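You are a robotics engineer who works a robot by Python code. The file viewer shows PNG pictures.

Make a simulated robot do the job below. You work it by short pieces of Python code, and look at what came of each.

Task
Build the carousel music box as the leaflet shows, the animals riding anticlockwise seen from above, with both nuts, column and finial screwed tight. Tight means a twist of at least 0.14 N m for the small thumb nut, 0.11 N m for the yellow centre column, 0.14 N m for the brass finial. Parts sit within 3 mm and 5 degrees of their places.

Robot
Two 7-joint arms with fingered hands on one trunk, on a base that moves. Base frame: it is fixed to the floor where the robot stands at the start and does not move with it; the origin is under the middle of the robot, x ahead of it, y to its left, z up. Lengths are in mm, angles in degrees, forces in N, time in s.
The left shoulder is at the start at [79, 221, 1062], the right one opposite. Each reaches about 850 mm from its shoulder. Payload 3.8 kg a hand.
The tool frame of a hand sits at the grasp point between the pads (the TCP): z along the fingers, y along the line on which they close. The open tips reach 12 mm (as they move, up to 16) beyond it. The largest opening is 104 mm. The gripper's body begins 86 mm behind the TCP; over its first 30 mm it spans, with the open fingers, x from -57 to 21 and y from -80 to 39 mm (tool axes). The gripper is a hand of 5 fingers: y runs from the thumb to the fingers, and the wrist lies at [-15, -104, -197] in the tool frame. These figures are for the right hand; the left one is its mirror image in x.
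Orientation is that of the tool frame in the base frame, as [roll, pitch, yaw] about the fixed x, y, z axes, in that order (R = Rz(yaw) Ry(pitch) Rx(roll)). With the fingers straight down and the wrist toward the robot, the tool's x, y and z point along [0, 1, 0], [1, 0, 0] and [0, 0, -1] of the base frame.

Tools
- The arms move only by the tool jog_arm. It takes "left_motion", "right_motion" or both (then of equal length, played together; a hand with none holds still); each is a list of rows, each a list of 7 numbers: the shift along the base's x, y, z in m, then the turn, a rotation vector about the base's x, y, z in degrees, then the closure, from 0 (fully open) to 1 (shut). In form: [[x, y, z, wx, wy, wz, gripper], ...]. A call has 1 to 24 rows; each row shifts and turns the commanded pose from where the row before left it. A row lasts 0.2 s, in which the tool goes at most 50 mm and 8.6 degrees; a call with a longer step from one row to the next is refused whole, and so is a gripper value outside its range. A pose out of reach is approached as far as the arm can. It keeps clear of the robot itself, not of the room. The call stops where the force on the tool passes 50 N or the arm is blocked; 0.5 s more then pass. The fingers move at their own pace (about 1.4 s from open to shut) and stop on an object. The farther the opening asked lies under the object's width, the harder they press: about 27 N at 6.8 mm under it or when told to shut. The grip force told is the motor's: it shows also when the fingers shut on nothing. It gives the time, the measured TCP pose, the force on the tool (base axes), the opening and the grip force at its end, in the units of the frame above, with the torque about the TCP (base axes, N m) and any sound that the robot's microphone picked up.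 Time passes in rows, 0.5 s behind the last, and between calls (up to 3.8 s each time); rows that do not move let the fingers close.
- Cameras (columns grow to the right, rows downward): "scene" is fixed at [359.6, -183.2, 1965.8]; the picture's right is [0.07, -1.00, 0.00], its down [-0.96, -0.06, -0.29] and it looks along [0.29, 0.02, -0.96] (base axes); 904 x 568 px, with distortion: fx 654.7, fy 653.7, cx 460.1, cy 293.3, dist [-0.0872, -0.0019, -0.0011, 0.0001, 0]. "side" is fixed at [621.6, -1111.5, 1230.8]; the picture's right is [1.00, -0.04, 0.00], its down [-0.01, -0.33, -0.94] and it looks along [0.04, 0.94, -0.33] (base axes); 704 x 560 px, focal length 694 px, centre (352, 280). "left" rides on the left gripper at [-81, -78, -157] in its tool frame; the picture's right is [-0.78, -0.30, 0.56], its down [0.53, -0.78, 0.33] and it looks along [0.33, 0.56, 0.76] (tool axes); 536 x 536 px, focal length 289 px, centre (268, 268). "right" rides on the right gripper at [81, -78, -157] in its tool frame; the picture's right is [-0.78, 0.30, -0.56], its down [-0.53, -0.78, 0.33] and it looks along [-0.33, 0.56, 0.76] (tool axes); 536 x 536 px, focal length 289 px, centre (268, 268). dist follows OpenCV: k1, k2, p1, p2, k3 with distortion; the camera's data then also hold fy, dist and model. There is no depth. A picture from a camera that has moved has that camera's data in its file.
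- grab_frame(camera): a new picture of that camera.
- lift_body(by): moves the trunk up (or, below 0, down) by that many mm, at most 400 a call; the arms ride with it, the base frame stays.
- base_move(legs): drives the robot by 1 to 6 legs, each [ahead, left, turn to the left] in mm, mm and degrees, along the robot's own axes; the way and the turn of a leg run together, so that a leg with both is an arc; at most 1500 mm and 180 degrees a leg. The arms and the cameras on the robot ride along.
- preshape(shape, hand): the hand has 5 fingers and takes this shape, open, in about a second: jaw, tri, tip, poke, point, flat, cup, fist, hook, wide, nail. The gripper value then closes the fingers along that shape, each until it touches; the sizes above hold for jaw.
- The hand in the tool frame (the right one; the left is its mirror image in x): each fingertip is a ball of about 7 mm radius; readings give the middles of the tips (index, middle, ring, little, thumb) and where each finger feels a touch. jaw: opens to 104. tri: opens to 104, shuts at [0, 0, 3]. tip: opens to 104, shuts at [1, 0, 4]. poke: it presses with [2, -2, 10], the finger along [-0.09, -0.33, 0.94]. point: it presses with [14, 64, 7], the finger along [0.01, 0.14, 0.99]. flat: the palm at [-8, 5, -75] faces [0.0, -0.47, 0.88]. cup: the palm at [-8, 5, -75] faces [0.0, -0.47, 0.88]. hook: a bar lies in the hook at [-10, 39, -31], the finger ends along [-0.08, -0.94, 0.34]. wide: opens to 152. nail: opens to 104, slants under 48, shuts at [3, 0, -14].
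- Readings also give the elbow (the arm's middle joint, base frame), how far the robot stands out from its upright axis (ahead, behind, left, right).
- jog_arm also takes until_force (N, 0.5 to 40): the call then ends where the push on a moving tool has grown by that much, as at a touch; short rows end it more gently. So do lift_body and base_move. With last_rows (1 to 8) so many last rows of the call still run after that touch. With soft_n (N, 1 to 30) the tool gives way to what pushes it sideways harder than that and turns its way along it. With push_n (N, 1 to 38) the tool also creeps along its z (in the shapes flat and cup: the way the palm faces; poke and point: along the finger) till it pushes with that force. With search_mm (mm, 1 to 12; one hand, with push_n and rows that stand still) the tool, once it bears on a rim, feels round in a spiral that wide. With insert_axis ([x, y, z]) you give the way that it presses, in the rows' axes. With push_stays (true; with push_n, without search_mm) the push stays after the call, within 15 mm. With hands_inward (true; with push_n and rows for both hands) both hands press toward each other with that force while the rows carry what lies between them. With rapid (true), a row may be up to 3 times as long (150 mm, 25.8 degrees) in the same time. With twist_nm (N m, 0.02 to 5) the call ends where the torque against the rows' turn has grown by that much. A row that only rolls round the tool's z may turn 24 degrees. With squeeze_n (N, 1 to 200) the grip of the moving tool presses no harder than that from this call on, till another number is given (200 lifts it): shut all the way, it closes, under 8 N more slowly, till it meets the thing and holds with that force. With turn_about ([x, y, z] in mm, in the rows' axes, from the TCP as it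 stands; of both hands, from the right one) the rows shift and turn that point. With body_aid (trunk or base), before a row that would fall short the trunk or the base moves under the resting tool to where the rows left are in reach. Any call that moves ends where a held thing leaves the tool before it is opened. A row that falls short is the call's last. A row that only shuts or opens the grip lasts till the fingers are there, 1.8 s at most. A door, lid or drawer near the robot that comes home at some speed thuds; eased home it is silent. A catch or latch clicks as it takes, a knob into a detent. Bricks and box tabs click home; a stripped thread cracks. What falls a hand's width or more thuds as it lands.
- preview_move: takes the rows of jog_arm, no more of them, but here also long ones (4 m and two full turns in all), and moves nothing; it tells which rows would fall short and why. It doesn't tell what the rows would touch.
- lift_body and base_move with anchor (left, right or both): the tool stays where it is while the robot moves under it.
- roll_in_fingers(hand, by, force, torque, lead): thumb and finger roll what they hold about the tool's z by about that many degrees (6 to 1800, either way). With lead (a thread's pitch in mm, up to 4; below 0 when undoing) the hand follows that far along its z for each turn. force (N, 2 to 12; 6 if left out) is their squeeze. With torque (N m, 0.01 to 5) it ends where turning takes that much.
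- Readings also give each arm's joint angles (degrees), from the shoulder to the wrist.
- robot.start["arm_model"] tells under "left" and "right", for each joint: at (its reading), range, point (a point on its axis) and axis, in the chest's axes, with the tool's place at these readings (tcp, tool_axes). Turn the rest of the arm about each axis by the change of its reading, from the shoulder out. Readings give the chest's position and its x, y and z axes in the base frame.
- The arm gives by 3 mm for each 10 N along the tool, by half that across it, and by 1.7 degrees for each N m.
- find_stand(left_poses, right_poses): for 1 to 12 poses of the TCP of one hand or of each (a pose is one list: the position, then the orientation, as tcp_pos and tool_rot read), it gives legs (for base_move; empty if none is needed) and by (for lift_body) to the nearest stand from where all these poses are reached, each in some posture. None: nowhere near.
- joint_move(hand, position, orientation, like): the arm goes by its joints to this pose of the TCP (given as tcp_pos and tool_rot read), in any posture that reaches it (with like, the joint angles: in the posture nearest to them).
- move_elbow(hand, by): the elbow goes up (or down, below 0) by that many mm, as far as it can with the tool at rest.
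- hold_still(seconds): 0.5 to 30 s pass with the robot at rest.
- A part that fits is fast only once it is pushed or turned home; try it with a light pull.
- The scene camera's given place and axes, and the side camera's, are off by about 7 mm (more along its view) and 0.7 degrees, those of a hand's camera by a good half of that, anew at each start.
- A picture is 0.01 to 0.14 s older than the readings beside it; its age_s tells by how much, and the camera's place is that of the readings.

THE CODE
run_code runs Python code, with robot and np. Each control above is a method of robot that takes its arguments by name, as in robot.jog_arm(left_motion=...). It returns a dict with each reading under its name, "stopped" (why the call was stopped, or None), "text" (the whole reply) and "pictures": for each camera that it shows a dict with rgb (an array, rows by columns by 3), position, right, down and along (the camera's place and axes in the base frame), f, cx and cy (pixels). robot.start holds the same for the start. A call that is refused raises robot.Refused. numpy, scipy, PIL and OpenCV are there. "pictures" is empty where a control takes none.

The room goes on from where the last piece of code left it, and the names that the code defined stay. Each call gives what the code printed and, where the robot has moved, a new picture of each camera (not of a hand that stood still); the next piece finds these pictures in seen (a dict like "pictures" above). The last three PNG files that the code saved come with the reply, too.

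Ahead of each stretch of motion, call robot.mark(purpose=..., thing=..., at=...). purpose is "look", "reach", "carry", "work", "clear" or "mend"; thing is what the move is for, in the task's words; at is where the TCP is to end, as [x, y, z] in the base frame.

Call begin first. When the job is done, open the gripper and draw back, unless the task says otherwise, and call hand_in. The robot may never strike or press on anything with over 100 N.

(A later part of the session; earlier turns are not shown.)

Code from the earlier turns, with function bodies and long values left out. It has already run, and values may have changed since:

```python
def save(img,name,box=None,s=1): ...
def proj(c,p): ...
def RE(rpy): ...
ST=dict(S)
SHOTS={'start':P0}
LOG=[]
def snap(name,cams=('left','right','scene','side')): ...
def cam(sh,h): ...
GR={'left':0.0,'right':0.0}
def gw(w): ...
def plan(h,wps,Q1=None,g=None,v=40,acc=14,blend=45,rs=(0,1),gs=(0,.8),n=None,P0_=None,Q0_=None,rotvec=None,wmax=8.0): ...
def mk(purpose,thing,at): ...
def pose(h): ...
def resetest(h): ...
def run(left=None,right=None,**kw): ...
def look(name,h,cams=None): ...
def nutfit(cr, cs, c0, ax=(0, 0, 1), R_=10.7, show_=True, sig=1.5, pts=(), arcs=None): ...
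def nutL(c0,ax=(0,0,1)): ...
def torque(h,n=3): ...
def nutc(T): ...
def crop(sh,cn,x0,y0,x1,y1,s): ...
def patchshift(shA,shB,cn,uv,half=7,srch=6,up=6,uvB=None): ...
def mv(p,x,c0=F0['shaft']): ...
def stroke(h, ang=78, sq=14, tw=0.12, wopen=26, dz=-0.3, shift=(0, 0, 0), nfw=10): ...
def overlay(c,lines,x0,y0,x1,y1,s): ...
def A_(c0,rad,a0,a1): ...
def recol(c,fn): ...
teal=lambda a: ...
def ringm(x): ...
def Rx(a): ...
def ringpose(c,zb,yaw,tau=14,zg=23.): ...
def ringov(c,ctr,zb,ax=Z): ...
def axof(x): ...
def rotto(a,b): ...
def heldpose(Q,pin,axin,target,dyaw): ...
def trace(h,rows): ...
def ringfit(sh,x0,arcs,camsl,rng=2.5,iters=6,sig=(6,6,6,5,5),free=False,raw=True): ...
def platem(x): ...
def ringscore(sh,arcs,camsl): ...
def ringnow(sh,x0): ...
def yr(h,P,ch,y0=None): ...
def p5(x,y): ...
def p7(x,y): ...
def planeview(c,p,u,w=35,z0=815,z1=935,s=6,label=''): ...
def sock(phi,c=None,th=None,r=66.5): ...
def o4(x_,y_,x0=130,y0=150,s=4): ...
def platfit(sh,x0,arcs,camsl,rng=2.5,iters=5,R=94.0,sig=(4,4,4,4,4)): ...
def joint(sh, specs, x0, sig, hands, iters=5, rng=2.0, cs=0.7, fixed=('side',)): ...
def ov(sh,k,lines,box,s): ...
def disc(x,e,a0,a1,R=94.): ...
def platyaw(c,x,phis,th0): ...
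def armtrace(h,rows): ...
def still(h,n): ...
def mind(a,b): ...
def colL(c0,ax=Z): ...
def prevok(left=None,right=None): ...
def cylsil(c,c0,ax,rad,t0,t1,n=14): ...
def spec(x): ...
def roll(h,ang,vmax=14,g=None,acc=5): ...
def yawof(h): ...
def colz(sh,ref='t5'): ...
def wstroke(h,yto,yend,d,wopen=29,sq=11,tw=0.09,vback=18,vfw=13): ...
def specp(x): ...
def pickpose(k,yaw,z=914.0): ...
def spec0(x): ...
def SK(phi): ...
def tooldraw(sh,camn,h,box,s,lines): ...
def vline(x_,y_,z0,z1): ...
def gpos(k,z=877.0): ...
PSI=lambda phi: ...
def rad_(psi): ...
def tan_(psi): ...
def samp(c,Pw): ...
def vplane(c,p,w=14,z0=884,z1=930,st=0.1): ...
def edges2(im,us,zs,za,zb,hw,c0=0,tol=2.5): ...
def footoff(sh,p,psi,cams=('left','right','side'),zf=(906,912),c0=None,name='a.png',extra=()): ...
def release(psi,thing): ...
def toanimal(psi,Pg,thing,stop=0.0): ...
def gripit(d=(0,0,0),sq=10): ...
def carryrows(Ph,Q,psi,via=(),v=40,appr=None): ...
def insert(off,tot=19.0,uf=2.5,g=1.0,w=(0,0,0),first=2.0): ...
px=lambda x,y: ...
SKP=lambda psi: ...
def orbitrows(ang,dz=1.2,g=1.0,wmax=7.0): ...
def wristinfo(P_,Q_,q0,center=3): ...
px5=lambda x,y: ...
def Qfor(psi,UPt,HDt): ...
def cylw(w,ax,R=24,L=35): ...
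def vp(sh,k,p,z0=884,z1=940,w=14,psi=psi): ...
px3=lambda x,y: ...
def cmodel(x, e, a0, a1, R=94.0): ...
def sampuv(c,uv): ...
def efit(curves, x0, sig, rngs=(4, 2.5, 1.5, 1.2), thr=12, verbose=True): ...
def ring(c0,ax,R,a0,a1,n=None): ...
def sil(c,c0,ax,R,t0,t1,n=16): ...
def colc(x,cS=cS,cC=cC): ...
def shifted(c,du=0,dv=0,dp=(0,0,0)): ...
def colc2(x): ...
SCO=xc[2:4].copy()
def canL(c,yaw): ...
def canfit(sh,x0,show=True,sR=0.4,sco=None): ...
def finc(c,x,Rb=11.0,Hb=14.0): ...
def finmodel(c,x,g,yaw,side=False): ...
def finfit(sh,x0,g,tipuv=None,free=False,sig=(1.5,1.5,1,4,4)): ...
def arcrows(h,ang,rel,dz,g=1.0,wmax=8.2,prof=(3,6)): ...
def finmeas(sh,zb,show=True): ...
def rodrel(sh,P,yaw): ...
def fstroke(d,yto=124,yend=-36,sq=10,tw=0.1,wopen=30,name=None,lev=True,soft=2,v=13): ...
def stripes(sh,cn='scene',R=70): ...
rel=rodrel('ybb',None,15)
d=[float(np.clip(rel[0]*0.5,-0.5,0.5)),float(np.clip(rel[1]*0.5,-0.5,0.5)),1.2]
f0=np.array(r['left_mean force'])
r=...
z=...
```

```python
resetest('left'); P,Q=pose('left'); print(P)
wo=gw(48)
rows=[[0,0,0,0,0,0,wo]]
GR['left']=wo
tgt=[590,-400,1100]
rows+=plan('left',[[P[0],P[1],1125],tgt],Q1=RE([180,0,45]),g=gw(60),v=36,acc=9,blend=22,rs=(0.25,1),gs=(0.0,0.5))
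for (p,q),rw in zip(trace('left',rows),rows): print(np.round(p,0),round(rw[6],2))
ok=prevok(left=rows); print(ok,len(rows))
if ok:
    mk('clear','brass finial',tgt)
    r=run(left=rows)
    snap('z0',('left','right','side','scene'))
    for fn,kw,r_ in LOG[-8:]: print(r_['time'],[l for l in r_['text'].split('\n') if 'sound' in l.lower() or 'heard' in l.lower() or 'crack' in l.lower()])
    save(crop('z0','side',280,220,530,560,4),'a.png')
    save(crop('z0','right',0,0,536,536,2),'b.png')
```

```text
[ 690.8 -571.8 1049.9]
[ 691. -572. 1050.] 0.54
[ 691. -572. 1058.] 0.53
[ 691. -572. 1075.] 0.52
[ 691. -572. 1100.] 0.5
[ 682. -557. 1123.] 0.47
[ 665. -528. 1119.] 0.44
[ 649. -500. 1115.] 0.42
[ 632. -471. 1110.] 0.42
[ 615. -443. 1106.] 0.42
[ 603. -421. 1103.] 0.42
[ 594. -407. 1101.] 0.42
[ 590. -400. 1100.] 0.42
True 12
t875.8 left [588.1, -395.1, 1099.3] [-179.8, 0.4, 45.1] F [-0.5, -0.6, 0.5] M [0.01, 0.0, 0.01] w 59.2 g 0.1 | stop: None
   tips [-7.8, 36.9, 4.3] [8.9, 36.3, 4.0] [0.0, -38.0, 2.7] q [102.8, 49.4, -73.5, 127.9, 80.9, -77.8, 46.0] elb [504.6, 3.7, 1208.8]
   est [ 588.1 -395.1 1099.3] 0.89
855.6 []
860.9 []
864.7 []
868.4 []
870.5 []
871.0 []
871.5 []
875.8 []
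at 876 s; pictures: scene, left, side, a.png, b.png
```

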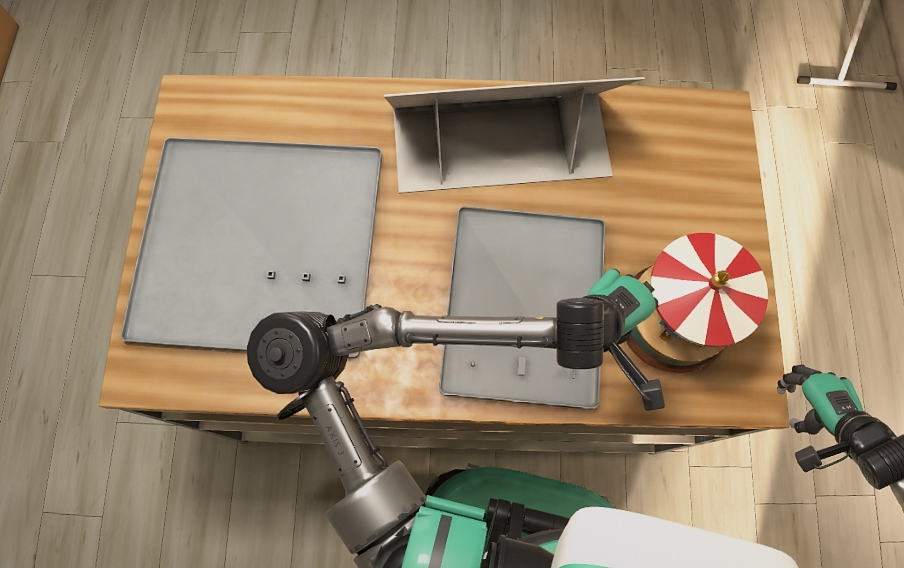

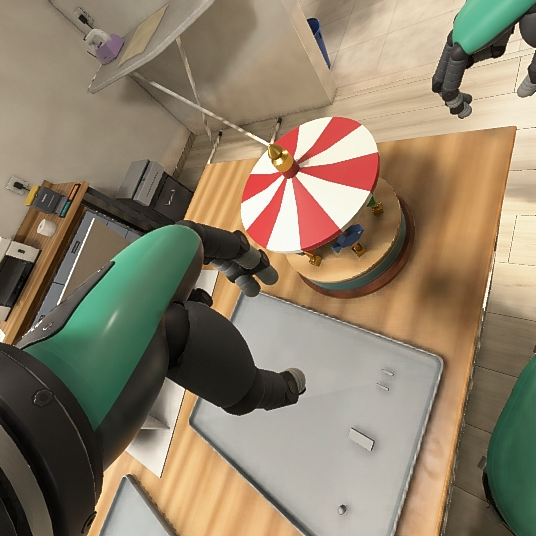

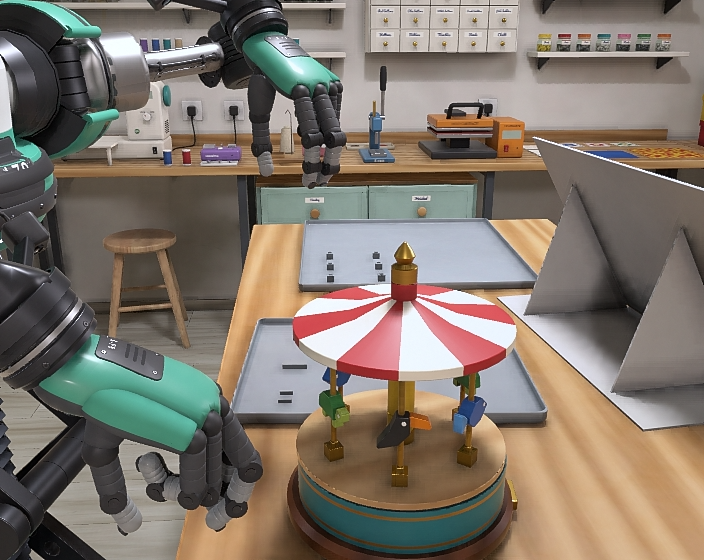

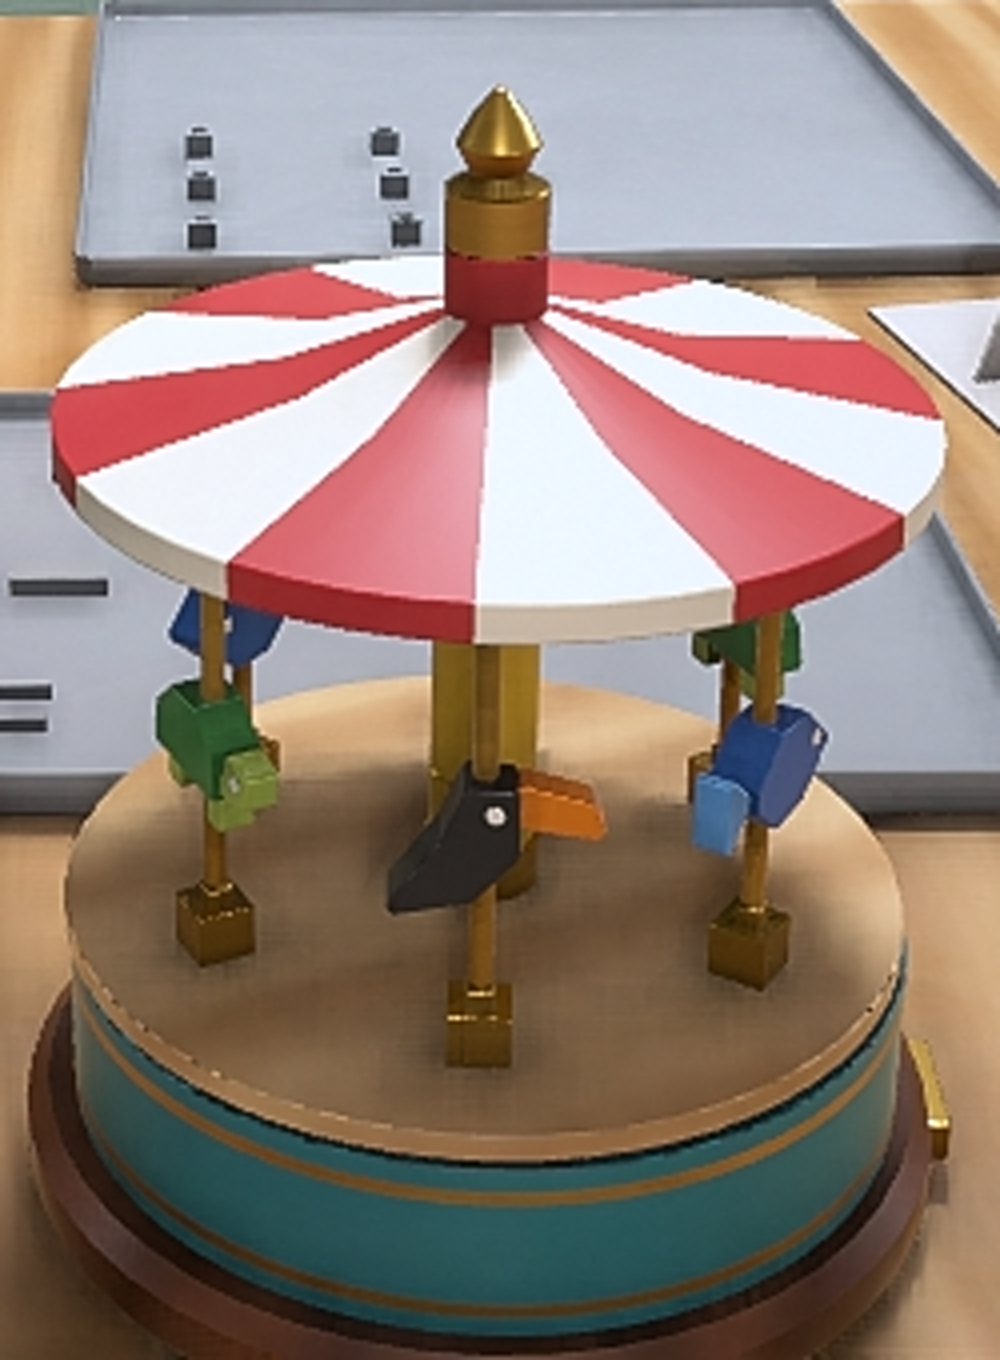

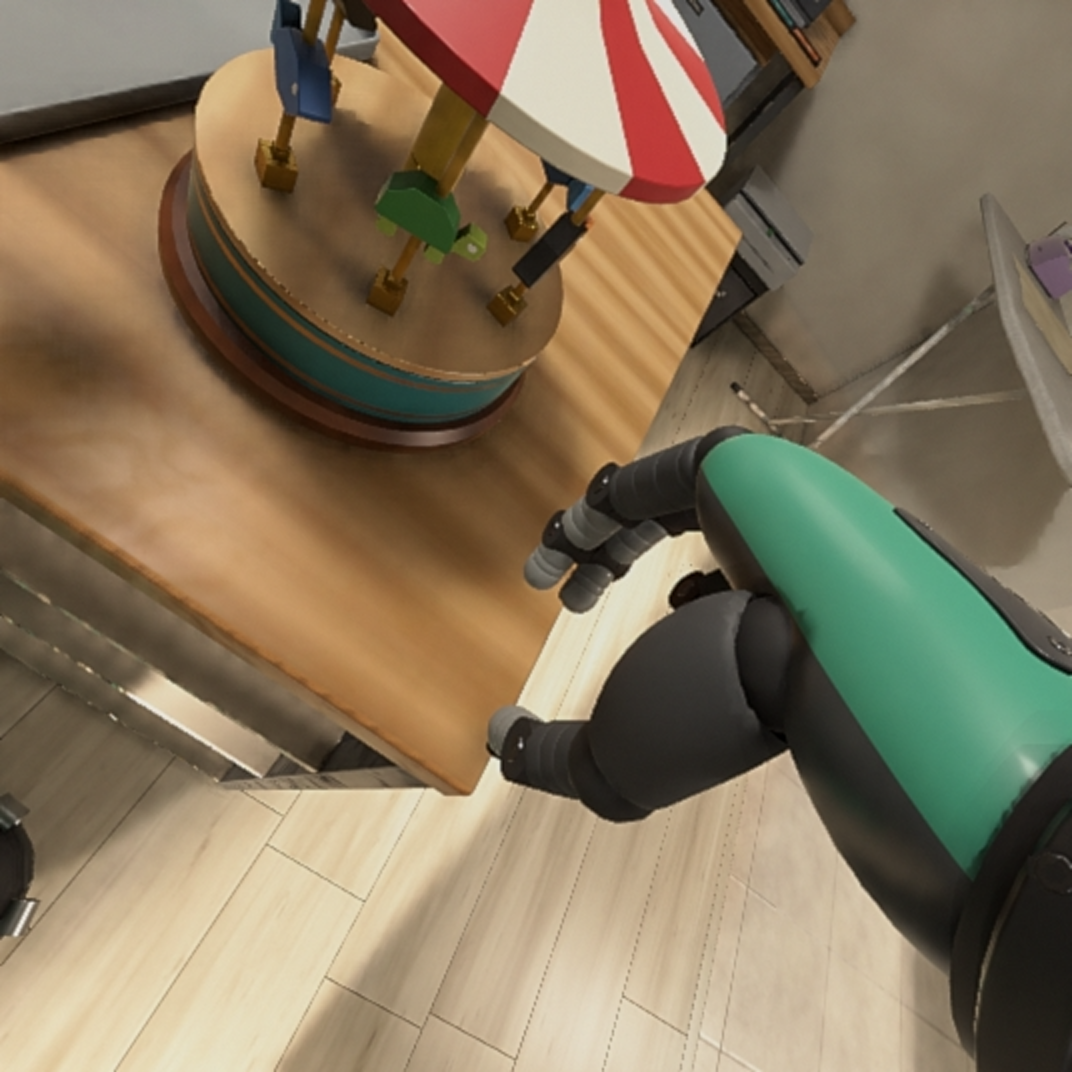

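```python
for uv in ((400,478),(510,495),(334,452),(467,456),(403,428),(333,407),(470,412),(336,378),(466,381)):
    print(uv,patchshift('x4','z0','side',uv,half=8,srch=4,up=10))
print('finial',patchshift('y2','z0','side',(405,251),half=6,srch=7,up=20),patchshift('yca','z0','side',(405,255),half=6,srch=4,up=20),stripes('z0','side'))
print(list(SHOTS['leaf1'].keys()),list(SHOTS['leaf2'].keys()))
for i,s_ in enumerate(('leaf1','leaf2')):
    for cn in SHOTS[s_]:
        if cn in('left','right'): print(s_,cn,SHOTS[s_][cn]['position'])
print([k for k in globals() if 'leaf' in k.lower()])
save(crop('z0','left',225,100,435,310,5),'a.png')
import glob; print(glob.glob('*.png'))
```

```text
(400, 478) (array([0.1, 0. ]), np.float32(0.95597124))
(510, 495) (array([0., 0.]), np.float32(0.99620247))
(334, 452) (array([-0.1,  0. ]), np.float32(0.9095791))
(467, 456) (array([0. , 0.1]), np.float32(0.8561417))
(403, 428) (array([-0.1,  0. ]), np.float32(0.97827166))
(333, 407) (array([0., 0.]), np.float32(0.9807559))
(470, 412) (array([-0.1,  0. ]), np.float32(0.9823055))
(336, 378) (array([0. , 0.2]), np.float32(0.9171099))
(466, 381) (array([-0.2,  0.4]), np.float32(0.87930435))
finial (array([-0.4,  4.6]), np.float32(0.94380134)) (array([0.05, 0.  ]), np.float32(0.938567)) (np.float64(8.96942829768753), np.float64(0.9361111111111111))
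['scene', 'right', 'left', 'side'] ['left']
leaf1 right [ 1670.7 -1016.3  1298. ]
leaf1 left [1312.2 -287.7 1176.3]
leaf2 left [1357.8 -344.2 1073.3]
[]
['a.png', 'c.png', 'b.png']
at 876 s; pictures: a.png
```

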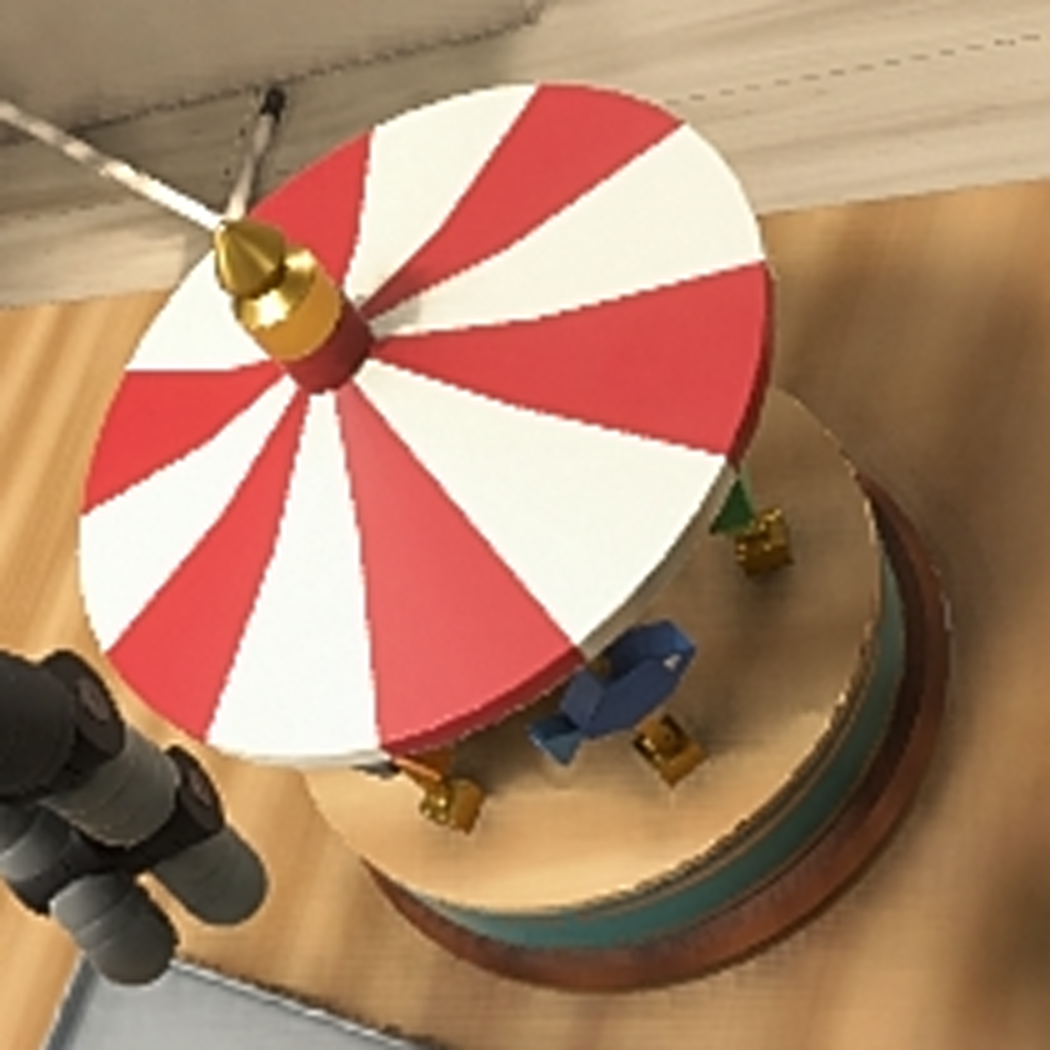

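```python
save(crop('leaf2','left',0,0,536,536,3),'a.png')
save(crop('leaf1','left',0,0,536,536,3),'b.png')
```

```text
at 876 s; pictures: a.png, b.png
```

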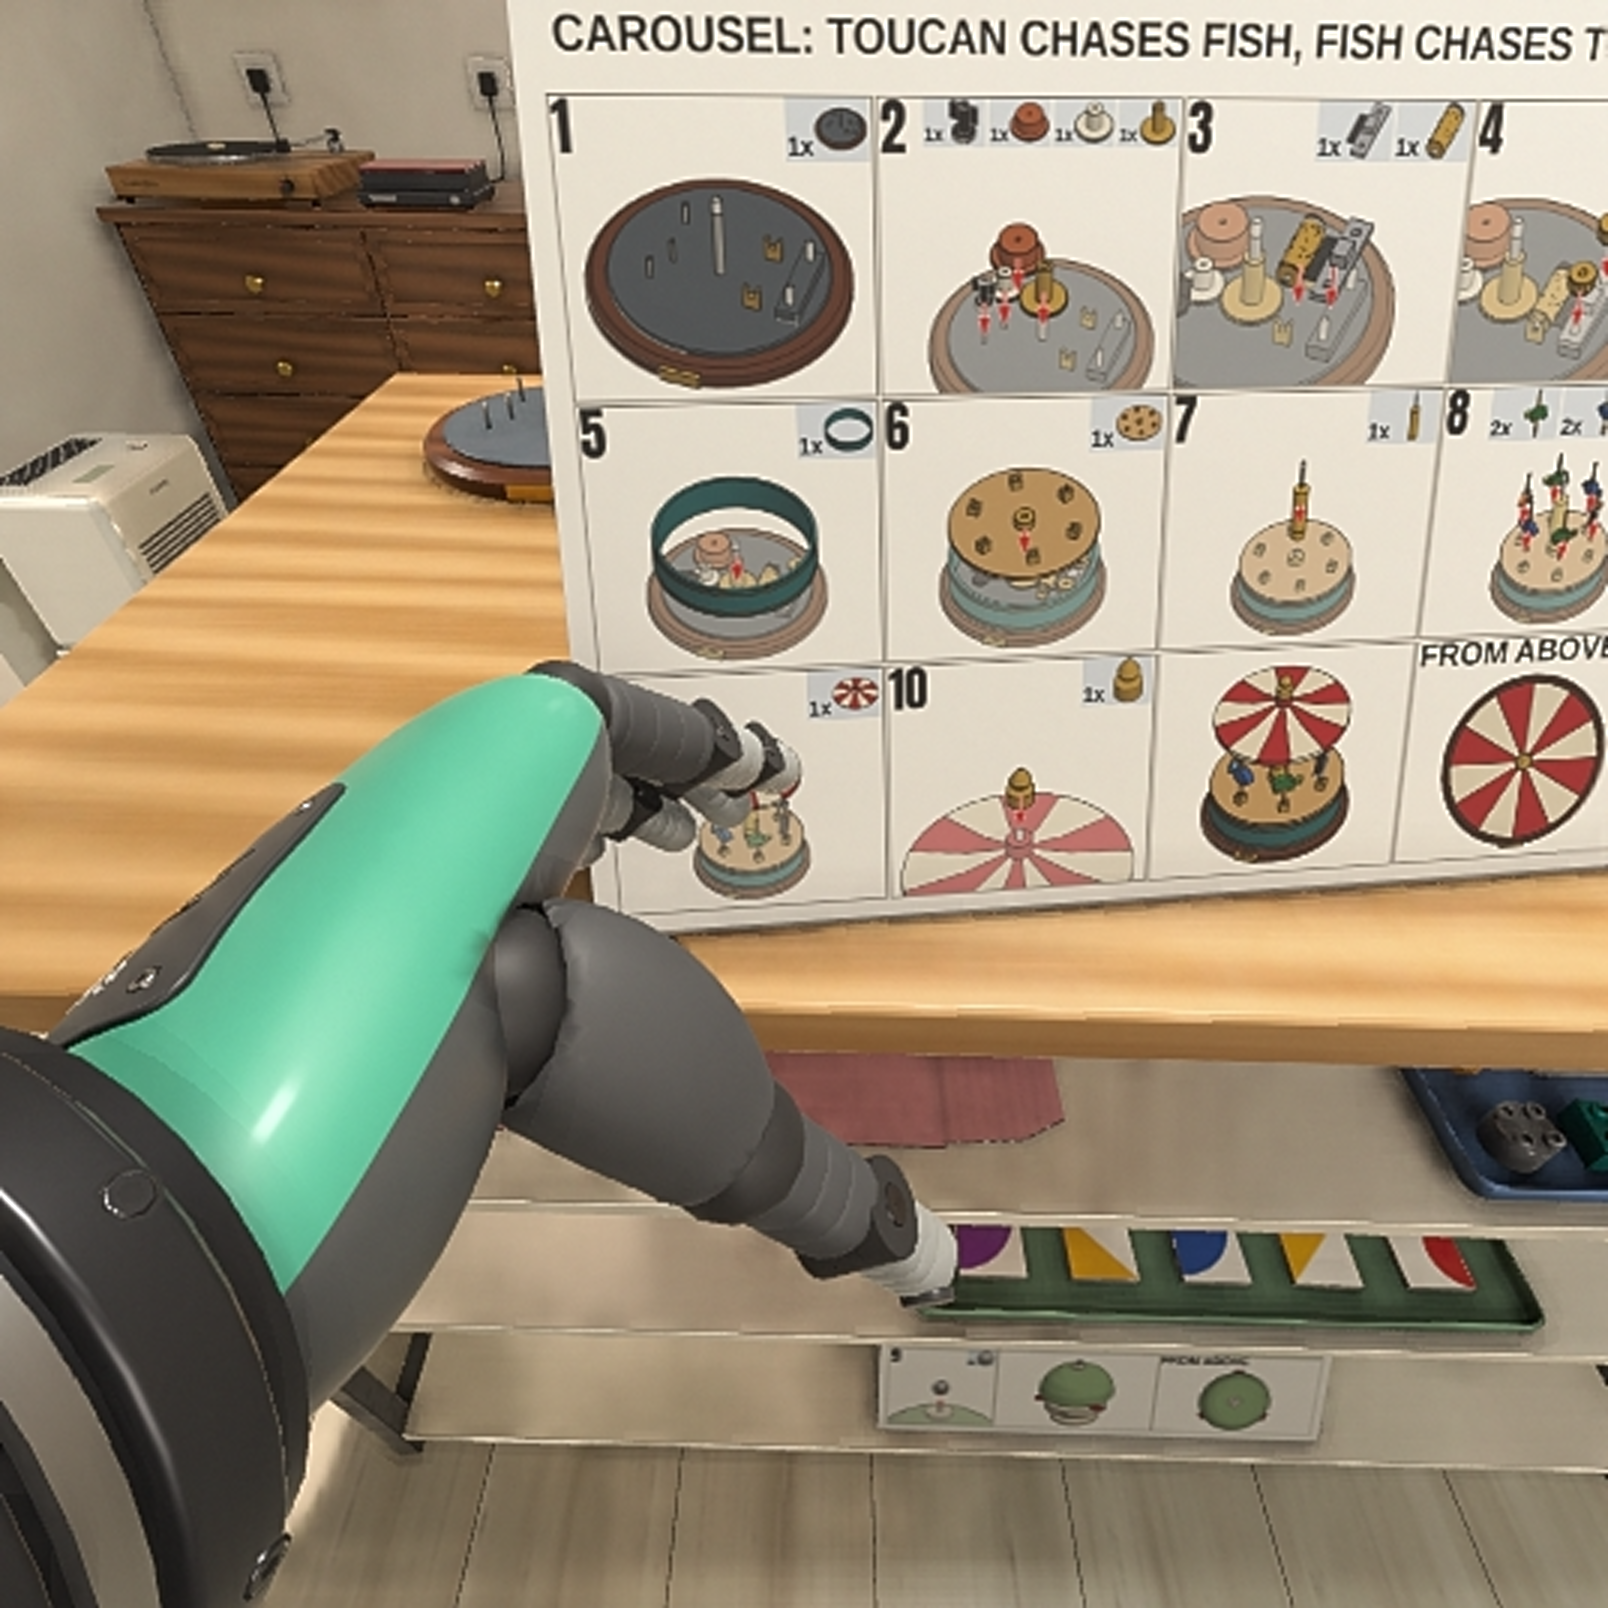

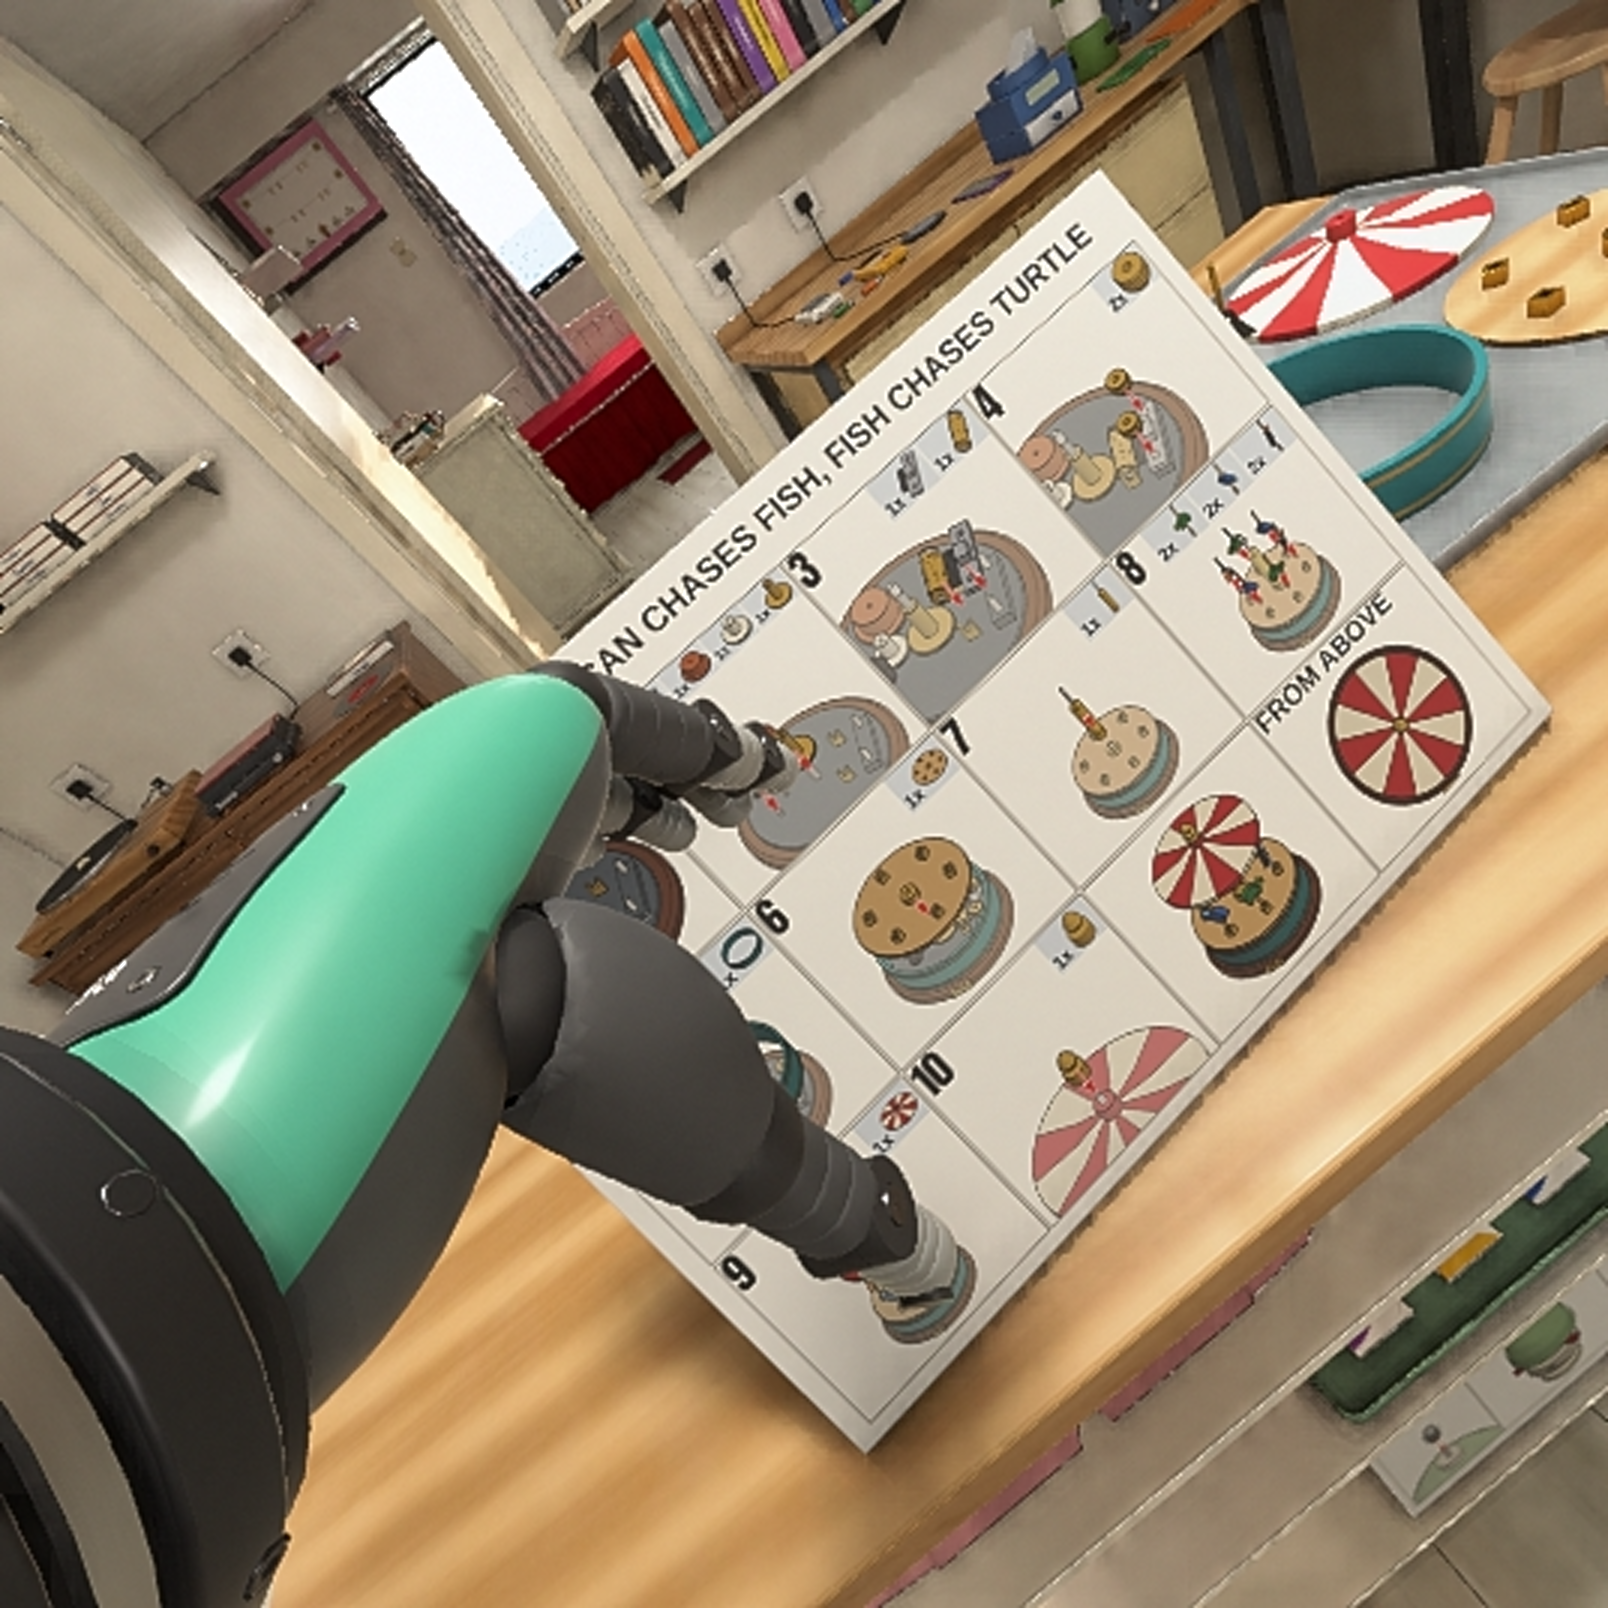

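Request:
hand_in()

```text
Handed in.
```

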